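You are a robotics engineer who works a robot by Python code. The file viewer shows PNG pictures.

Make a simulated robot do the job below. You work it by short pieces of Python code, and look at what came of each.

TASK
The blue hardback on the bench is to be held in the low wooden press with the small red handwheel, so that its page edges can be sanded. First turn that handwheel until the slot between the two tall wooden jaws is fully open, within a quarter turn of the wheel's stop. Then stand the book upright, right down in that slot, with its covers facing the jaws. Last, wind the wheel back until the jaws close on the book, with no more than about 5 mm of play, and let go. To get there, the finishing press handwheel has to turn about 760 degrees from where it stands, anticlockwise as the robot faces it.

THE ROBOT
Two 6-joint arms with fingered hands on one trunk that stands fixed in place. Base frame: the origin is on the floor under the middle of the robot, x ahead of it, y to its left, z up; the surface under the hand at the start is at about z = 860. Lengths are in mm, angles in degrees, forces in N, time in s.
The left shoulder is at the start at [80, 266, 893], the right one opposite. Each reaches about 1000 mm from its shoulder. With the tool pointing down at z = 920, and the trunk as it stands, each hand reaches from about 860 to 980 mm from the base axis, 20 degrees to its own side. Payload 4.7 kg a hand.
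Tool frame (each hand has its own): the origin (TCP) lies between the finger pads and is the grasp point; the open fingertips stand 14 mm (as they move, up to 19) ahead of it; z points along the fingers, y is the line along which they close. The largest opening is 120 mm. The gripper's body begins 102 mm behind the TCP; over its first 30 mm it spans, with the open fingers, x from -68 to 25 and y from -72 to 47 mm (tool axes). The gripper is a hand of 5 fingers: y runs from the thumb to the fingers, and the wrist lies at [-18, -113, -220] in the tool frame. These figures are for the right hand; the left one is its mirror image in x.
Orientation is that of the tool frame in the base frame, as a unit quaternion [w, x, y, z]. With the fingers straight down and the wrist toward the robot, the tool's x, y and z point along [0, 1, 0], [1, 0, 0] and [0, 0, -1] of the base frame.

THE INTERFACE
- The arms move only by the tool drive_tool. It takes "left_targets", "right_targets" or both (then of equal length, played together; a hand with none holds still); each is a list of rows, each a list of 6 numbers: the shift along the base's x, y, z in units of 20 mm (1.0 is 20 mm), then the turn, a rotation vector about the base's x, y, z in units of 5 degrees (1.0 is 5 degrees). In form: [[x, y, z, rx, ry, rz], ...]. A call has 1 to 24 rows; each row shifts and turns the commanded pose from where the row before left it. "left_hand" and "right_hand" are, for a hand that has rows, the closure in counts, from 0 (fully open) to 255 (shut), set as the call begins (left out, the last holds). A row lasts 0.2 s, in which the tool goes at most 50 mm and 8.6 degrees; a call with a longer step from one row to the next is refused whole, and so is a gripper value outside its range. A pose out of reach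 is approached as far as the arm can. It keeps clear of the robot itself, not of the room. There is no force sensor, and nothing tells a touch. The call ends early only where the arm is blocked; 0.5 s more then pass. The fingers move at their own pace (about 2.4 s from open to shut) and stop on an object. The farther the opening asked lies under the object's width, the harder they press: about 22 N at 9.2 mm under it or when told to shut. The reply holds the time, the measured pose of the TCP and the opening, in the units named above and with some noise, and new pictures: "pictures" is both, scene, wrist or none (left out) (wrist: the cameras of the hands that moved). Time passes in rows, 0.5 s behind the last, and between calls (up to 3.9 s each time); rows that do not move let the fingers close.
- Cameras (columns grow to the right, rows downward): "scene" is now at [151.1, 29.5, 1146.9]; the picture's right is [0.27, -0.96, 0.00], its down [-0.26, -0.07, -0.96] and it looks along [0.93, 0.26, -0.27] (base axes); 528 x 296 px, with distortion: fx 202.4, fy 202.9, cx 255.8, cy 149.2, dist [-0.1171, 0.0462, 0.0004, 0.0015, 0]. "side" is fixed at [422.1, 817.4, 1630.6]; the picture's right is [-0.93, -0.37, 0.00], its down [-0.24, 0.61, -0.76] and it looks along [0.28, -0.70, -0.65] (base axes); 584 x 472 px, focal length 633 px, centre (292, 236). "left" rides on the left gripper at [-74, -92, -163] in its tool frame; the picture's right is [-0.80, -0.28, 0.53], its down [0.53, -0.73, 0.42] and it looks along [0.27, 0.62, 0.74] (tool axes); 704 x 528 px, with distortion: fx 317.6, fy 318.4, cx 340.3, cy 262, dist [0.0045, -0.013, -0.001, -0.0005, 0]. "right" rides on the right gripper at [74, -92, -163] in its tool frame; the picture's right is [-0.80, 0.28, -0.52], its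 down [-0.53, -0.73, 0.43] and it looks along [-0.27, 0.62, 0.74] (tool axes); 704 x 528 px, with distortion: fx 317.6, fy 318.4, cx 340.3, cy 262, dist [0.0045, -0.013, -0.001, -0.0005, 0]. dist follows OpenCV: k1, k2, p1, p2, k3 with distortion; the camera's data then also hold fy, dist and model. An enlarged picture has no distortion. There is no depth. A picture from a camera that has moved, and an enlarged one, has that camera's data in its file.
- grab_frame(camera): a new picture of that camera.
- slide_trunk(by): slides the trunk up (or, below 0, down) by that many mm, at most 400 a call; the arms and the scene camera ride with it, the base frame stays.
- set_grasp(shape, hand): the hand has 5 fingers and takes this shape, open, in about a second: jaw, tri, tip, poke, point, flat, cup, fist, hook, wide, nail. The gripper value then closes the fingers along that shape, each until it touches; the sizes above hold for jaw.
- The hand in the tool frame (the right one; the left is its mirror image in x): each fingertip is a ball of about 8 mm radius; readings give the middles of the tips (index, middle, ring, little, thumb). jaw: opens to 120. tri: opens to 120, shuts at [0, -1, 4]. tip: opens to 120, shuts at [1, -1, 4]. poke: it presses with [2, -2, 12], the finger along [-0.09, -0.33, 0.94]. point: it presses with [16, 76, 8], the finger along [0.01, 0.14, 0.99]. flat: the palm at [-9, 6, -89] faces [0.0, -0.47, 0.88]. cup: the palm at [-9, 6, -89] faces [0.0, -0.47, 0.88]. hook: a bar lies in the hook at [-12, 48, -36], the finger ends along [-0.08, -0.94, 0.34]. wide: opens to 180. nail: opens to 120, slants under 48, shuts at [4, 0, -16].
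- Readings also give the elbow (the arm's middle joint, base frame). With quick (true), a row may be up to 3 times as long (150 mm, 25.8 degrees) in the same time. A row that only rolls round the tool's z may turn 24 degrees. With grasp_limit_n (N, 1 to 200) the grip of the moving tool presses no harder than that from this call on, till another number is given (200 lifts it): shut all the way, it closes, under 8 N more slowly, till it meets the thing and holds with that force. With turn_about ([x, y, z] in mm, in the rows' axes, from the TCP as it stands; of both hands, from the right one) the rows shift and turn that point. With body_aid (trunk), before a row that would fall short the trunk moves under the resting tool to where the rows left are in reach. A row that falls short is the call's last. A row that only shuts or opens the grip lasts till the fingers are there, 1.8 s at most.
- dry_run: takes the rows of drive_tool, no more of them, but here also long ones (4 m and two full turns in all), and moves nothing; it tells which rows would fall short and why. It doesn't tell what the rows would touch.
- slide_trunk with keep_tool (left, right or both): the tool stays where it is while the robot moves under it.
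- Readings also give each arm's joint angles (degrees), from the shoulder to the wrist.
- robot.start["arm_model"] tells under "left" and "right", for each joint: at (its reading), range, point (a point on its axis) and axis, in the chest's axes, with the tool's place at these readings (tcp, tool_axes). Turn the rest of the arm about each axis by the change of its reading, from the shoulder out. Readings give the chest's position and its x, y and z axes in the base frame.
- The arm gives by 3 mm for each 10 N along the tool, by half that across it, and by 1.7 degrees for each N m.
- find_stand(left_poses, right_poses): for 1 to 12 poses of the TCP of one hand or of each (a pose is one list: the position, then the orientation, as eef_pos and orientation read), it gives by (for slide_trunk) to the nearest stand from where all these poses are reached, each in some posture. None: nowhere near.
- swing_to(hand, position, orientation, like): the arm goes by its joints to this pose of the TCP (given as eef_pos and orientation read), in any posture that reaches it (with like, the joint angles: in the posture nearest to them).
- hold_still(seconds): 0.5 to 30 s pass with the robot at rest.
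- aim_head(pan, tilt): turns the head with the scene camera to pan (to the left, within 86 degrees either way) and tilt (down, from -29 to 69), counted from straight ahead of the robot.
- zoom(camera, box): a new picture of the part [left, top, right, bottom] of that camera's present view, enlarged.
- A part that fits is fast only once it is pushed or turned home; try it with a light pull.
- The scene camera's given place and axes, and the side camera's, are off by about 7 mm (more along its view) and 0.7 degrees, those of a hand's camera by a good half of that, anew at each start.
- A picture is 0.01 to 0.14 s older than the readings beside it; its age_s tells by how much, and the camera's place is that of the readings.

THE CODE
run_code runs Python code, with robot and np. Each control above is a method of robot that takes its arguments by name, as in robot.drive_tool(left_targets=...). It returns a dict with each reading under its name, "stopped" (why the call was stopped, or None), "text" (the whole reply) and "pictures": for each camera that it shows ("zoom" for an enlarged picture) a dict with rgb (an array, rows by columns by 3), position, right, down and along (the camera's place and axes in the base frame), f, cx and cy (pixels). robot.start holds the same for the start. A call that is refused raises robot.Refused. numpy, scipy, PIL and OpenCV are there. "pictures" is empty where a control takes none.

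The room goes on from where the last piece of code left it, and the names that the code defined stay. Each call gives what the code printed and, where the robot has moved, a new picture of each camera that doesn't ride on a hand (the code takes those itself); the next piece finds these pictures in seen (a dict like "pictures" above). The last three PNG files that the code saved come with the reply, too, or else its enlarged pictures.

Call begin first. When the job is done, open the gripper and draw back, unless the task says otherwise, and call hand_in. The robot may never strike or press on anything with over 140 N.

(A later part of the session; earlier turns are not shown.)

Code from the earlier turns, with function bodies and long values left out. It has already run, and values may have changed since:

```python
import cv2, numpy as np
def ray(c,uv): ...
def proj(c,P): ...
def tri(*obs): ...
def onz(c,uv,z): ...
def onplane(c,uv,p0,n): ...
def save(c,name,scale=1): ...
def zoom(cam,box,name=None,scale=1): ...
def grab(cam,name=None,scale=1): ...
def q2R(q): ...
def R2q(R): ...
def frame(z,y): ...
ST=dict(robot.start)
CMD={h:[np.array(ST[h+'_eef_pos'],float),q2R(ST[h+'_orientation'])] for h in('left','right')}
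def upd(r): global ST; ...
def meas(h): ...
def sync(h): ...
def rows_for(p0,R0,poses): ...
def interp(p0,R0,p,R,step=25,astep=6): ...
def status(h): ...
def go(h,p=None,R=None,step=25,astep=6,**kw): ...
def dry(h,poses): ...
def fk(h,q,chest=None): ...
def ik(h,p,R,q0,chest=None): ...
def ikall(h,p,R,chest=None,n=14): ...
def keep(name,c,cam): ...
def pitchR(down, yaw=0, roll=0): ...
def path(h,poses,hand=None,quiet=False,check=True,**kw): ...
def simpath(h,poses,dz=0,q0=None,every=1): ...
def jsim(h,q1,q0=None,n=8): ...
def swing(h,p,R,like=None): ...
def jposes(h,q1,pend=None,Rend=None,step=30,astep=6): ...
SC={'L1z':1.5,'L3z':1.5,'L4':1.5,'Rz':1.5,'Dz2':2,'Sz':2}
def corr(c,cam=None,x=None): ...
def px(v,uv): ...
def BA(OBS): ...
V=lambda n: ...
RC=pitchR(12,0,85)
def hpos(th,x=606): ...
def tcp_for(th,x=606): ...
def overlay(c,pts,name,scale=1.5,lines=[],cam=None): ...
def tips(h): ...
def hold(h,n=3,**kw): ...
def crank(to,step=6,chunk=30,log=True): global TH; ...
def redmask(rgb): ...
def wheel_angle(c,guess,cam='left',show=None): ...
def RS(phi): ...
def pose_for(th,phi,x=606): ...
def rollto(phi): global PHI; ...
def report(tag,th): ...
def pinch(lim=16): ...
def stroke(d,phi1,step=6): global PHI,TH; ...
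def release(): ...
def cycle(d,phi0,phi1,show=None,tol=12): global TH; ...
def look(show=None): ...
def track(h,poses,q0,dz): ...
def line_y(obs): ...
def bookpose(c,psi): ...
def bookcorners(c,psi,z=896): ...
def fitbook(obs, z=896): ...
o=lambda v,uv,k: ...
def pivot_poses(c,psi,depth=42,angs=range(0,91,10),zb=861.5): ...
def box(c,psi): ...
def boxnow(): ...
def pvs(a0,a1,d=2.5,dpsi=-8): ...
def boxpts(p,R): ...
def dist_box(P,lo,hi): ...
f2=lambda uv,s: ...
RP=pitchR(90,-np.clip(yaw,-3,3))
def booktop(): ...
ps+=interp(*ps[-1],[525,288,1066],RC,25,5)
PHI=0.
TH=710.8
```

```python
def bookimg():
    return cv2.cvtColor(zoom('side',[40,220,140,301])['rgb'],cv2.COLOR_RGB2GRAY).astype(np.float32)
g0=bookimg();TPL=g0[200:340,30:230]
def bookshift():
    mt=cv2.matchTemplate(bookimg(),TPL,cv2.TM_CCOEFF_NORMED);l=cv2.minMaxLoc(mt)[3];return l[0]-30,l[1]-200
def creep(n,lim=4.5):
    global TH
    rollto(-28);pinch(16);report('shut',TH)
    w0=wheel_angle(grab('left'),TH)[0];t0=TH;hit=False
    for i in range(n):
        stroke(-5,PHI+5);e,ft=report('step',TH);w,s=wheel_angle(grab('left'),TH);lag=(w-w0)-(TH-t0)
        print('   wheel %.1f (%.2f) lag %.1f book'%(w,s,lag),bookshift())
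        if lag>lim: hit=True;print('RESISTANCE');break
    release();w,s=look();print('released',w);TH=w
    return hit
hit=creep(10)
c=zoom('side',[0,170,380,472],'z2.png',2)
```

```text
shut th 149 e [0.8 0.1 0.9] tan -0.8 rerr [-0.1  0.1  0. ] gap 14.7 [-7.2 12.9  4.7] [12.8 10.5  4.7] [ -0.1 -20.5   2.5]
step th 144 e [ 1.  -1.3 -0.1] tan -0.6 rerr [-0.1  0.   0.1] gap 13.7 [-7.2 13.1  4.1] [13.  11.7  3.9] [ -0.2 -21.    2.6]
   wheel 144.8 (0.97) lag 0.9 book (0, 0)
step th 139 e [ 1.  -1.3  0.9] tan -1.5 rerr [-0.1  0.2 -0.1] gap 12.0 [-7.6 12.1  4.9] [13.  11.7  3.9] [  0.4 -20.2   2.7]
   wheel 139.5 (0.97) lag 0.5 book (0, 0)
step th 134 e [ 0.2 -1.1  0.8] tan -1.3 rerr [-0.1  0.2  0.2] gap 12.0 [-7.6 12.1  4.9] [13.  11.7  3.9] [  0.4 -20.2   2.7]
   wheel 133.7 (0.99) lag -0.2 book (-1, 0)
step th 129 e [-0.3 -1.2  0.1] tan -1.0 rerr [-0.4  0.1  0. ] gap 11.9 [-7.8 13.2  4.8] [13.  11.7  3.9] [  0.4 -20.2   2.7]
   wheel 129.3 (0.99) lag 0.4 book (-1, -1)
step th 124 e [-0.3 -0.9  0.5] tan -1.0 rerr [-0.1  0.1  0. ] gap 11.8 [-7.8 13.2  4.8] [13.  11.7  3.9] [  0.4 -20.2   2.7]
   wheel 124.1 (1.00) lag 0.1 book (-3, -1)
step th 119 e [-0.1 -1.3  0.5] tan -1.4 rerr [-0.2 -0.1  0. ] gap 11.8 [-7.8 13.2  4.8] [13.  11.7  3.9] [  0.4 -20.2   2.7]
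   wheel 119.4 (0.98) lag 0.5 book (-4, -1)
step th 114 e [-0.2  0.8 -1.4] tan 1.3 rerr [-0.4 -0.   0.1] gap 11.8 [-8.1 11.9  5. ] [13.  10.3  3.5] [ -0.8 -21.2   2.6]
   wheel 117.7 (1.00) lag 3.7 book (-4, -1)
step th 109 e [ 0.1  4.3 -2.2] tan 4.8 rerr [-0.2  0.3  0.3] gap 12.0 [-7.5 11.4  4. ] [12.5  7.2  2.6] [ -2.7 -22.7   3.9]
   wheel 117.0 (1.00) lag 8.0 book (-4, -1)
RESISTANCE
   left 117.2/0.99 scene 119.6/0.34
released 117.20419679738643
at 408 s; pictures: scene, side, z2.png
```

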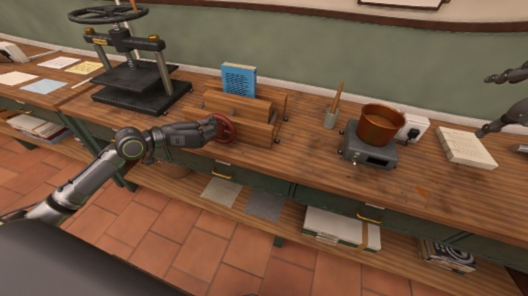

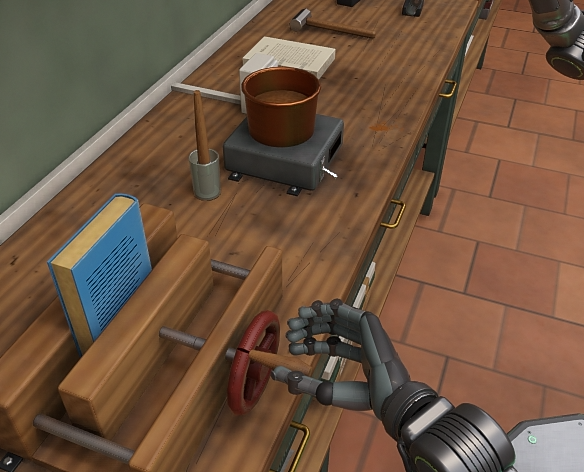

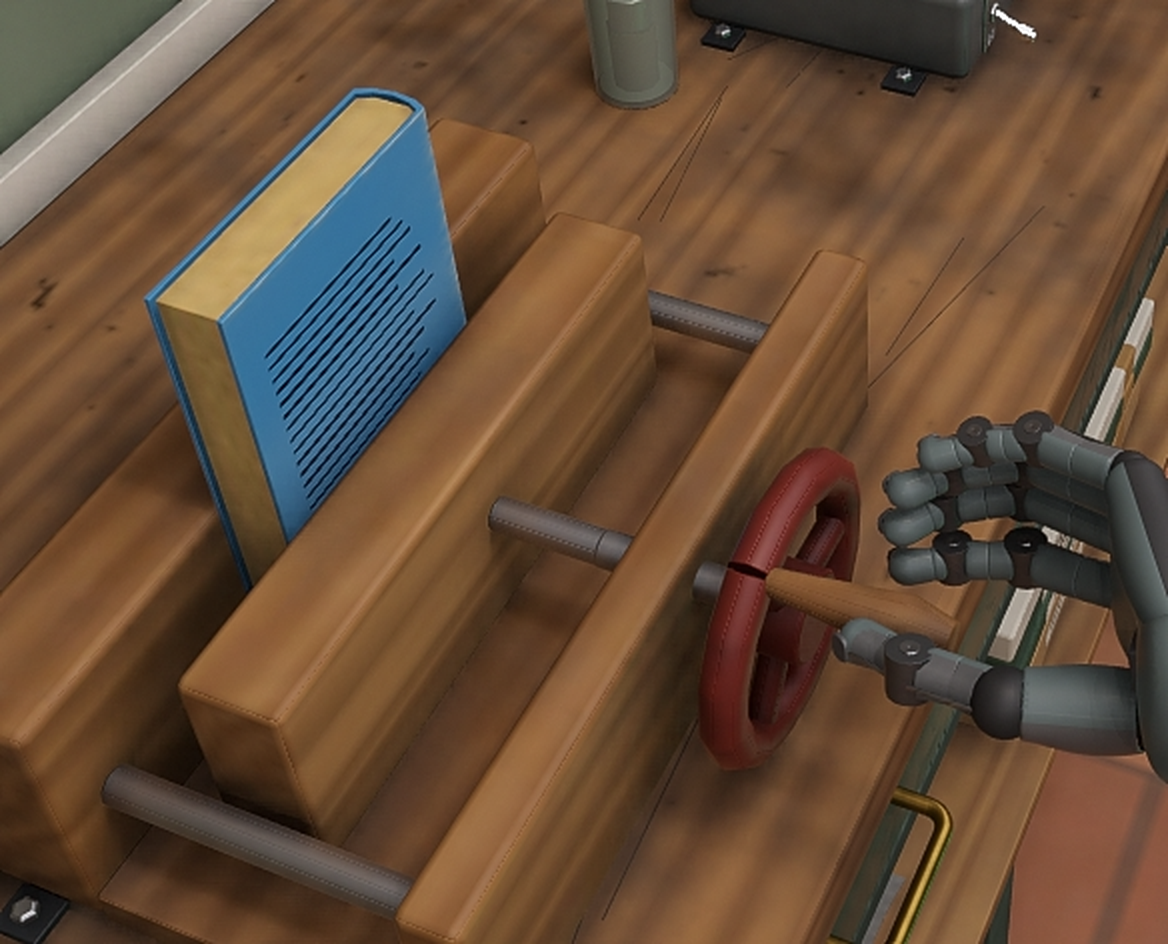

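```python
cs=corr(c,'side')
for n,uv in [('MJ_lb',(180,686)),('MJ_rb',(555,212)),('BJ_lf',(18,743)),('BJ_rf',(531,144))]: print(n,onz(cs,f2(uv,2),989.5))
hold('left',2,hand=110,grasp_limit_n=200)
go('left',CMD['left'][0]+[-90,0,0],step=15)
sync('right')
np.set_printoptions(precision=0, suppress=True, linewidth=190)
psr=interp(*CMD['right'],[740,-200,1220],pitchR(55,20),25,5);psr+=interp(*psr[-1],[880,20,1200],pitchR(70,40),25,5)
simpath('right',psr,every=3)
np.set_printoptions(precision=1, suppress=True, linewidth=170)
print(psr[-1][0]+psr[-1][1].apply([74,-92,-163]),psr[-1][1].apply([-0.27,0.62,0.74]))
dry('right',psr[:24]);
```

```text
MJ_lb [853.9 502.2 989.5]
MJ_rb [855.5 194.8 989.5]
BJ_lf [895.8 546.9 989.5]
BJ_rf [894.  151.2 989.5]
left t 409.5 pos [ 600.4  368.4 1005.2] err [-0.7 -1.3  2. ] rerr [-0.4 -0.   0.3] gap 66.4 J [-0.5, 50.3, 0.0, 126.1, 66.2, -35.6, -98.5] elb [98.5, 593.5, 978.8]
left t 411.2 pos [ 511.6  367.8 1003.2] err [ 0.5 -1.9 -0. ] rerr [-0.4 -0.   0.3] gap 66.4 J [-14.7, 59.3, 0.0, 136.8, 57.8, -24.4, -87.7] elb [14.3, 633.9, 1035.7]
0 [ 707. -358. 1207.] [ 38.  46.   0. 125.  28. -80.  31.] e 0 m 19 elb [ 341. -542. 1053.]
3 [ 721. -290. 1212.] [ 44.  37.   0. 122.  30. -84.  23.] e 0 m 22 elb [ 387. -482. 1043.]
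6 [ 735. -222. 1218.] [ 49.  28.   0. 118.  31. -87.  17.] e 0 m 26 elb [ 423. -420. 1043.]
9 [ 765. -160. 1216.] [ 54.  20.   0. 109.  30. -88.   9.] e 0 m 27 elb [ 452. -355. 1054.]
12 [ 804. -100. 1211.] [ 60.  14.   0.  97.  30. -86.   2.] e 0 m 29 elb [ 474. -297. 1078.]
15 [ 842.  -40. 1205.] [ 67.   9.   0.  81.  30. -83.  -5.] e 0 m 32 elb [ 492. -250. 1116.]
18 [ 880.   20. 1200.] [ 76.   6.   0.  60.  33. -76. -12.] e 0 m 29 elb [ 506. -208. 1175.]
[ 723.5  -14.7 1321.7] [ 0.8  0.3 -0.5]
every row is in reach
right fingertips at the last pose, as now bent (base frame): [[925.0, 67.0, 1219.0], [938.0, 52.0, 1218.0], [950.0, 36.0, 1223.0], [955.0, 16.0, 1243.0], [830.0, -22.0, 1174.0]]
at 411 s; pictures: scene, side
```

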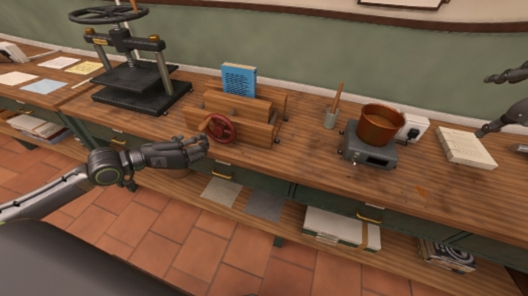

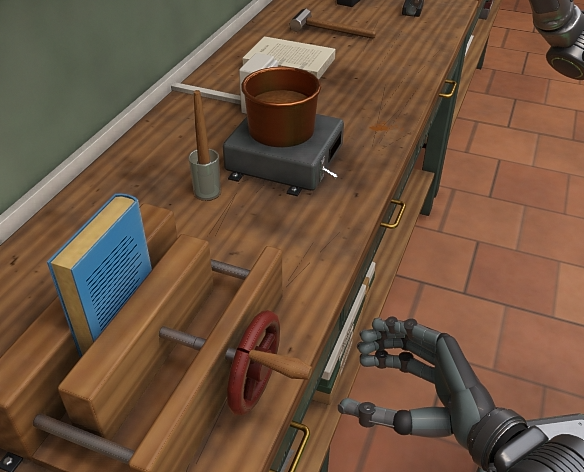

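```python
path('right',psr)
c=grab('right','z1.png',1.2)
uv=proj(corr(c,'right'),[[874,280,990]])[0];print(uv)
b=[int(max(0,uv[0]-130)),int(max(0,uv[1]-100)),0,0];b[2]=b[0]+260;b[3]=b[1]+195
cz=zoom('right',b,'z2.png',1.5)
ds=zoom('side',[30,290,150,400],'z3.png',1.5)
```

```text
right t 416.2 pos [ 879.2   18.8 1200.8] err [-0.8 -1.2  0.8] rerr [ 0.2  0.2 -0.2] gap 119.8 J [75.0, 6.6, 0.0, 62.7, 33.2, -77.3, -11.5] elb [506.3, -213.1, 1170.8]
[106.8 250.2]
at 416 s; pictures: scene, side, z1.png, z2.png, z3.png
```

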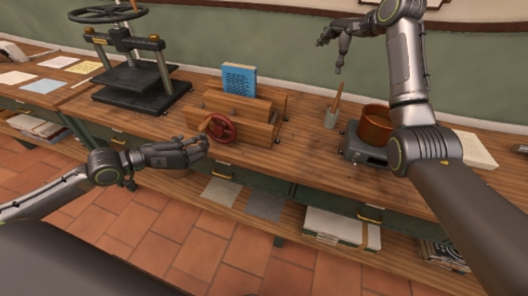

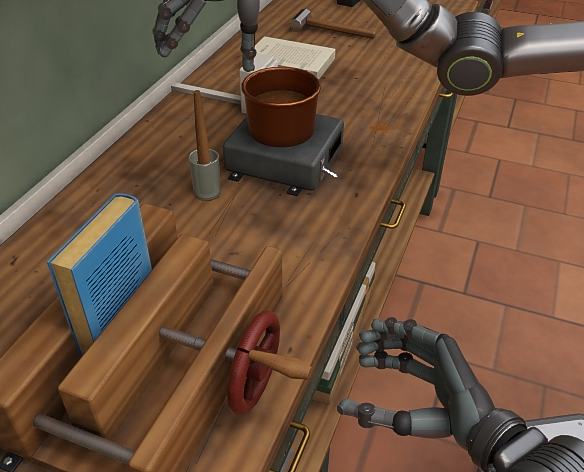

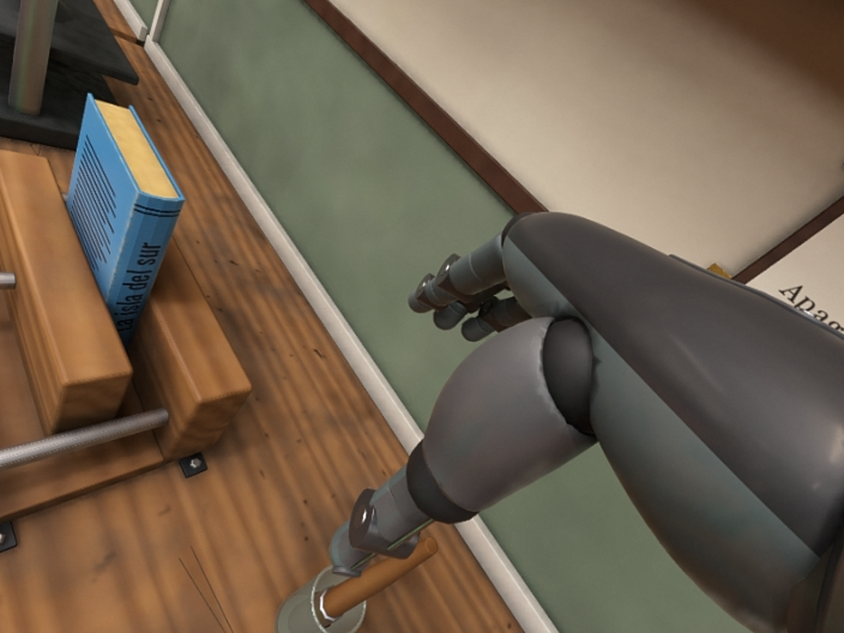

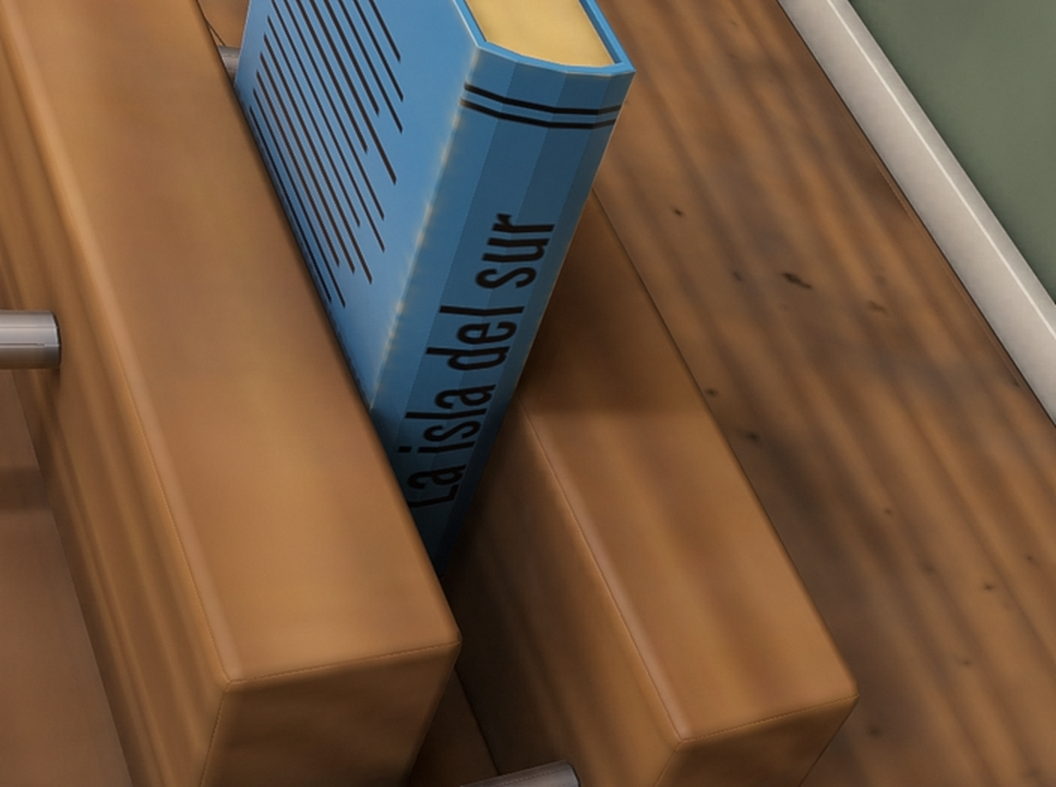

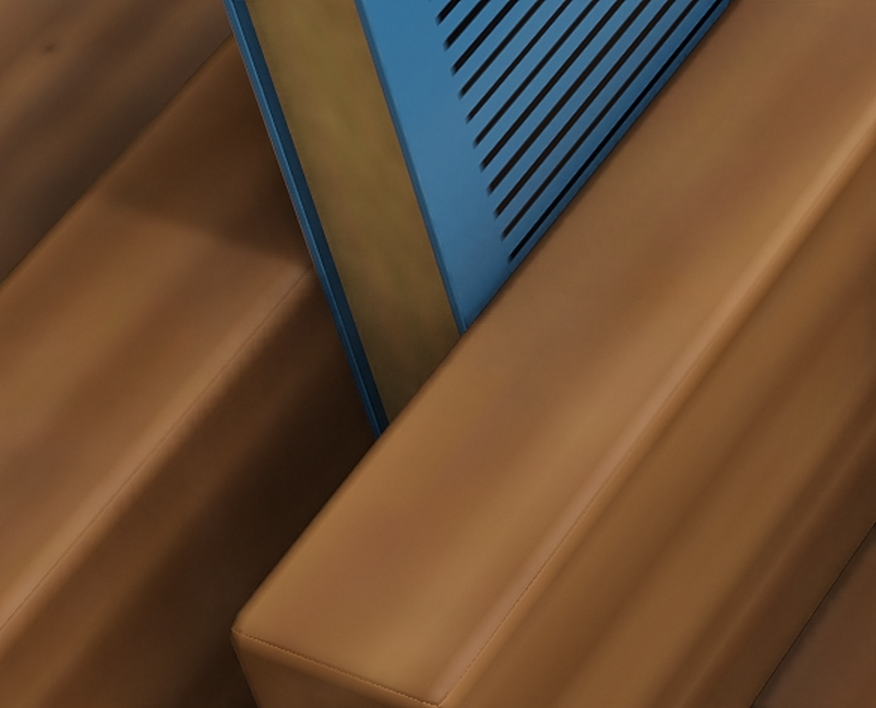

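```python
cr=corr(cz,'right');cd=corr(ds,'side')
print('top front spine corner',tri((cr,f2((478,43),1.5)),(cs,f2((417,113),2))),'top back',tri((cr,f2((633,70),1.5)),(cs,f2((351,90),2))))
print('covers at jaw-top height',onz(cd,f2((465,333),1.5),988),onz(cd,f2((317,275),1.5),988))
sync('right');go('right',[700,-300,1220],pitchR(50,10),step=25,astep=5)
sync('left');go('left',[490,368,990],hand=0,step=15);hold('left',5)
upd(robot.hold_still(seconds=4))
TH=117.2;print(look(),bookshift())
zoom('scene',[150,45,440,208],'z1.png',2);
```

```text
top front spine corner (array([ 856.9,  283.5, 1117.3]), array([0.6, 0.6])) top back (array([ 891.6,  281.1, 1118.3]), array([0.7, 0.7]))
covers at jaw-top height [856.2 424.6 988. ] [893.5 422.9 988. ]
right t 419.8 pos [ 701.6 -299.7 1220.6] err [1.6 0.3 0.6] rerr [-0.2 -0.2  0. ] gap 119.8 J [41.4, 41.3, 0.0, 126.6, 31.4, -82.2, 27.5] elb [366.8, -512.9, 1049.7]
left t 420.8 pos [490.5 369.  988.7] err [ 0.5  1.  -1.3] rerr [0. 0. 0.] gap 112.1 J [-19.0, 58.6, 0.0, 137.5, 58.5, -21.8, -91.3] elb [-10.0, 629.3, 1037.2]
left t 422.0 pos [490.4 369.2 988.8] err [ 0.4  1.2 -1.2] rerr [0. 0. 0.] gap 115.6 J [-19.0, 58.7, 0.0, 137.5, 58.5, -21.8, -91.2] elb [-13.1, 627.2, 1037.3]
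   left 117.2/0.97 scene 117.1/1.00
(np.float64(117.09550874794058), np.float32(0.9999984)) (-4, -1)
at 426 s; pictures: scene, side, z1.png
```

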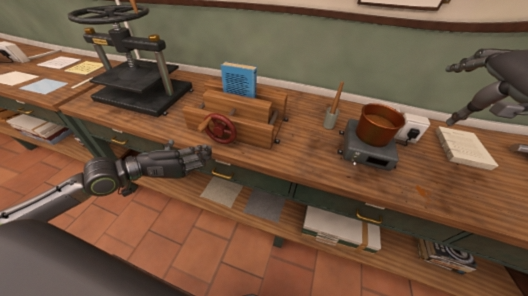

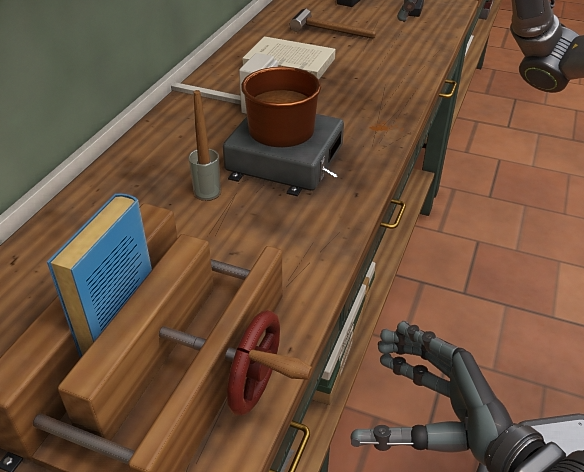

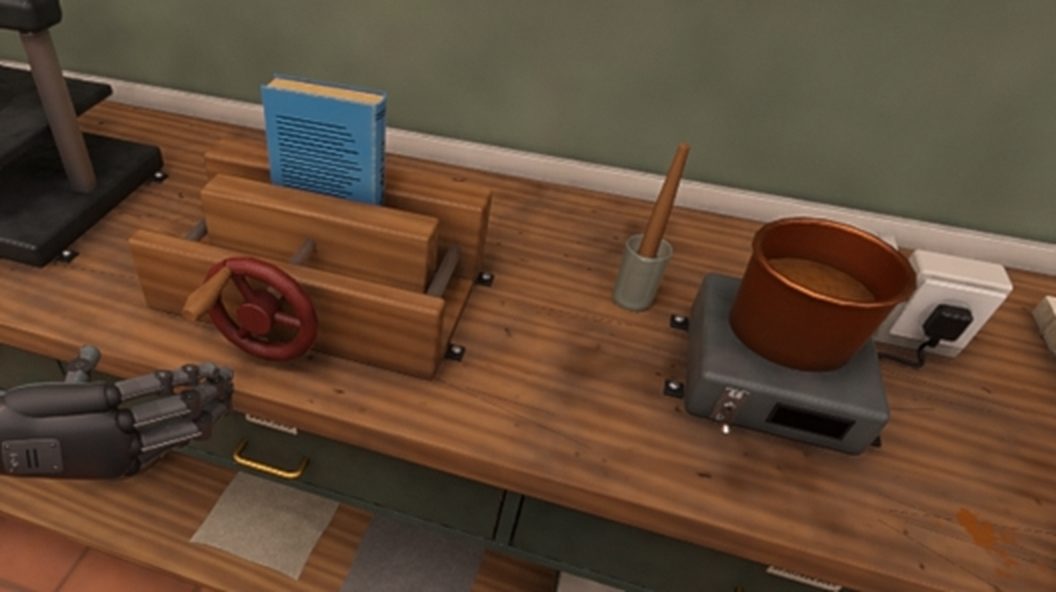

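Request:
hand_in()

```text
Handed in.
```

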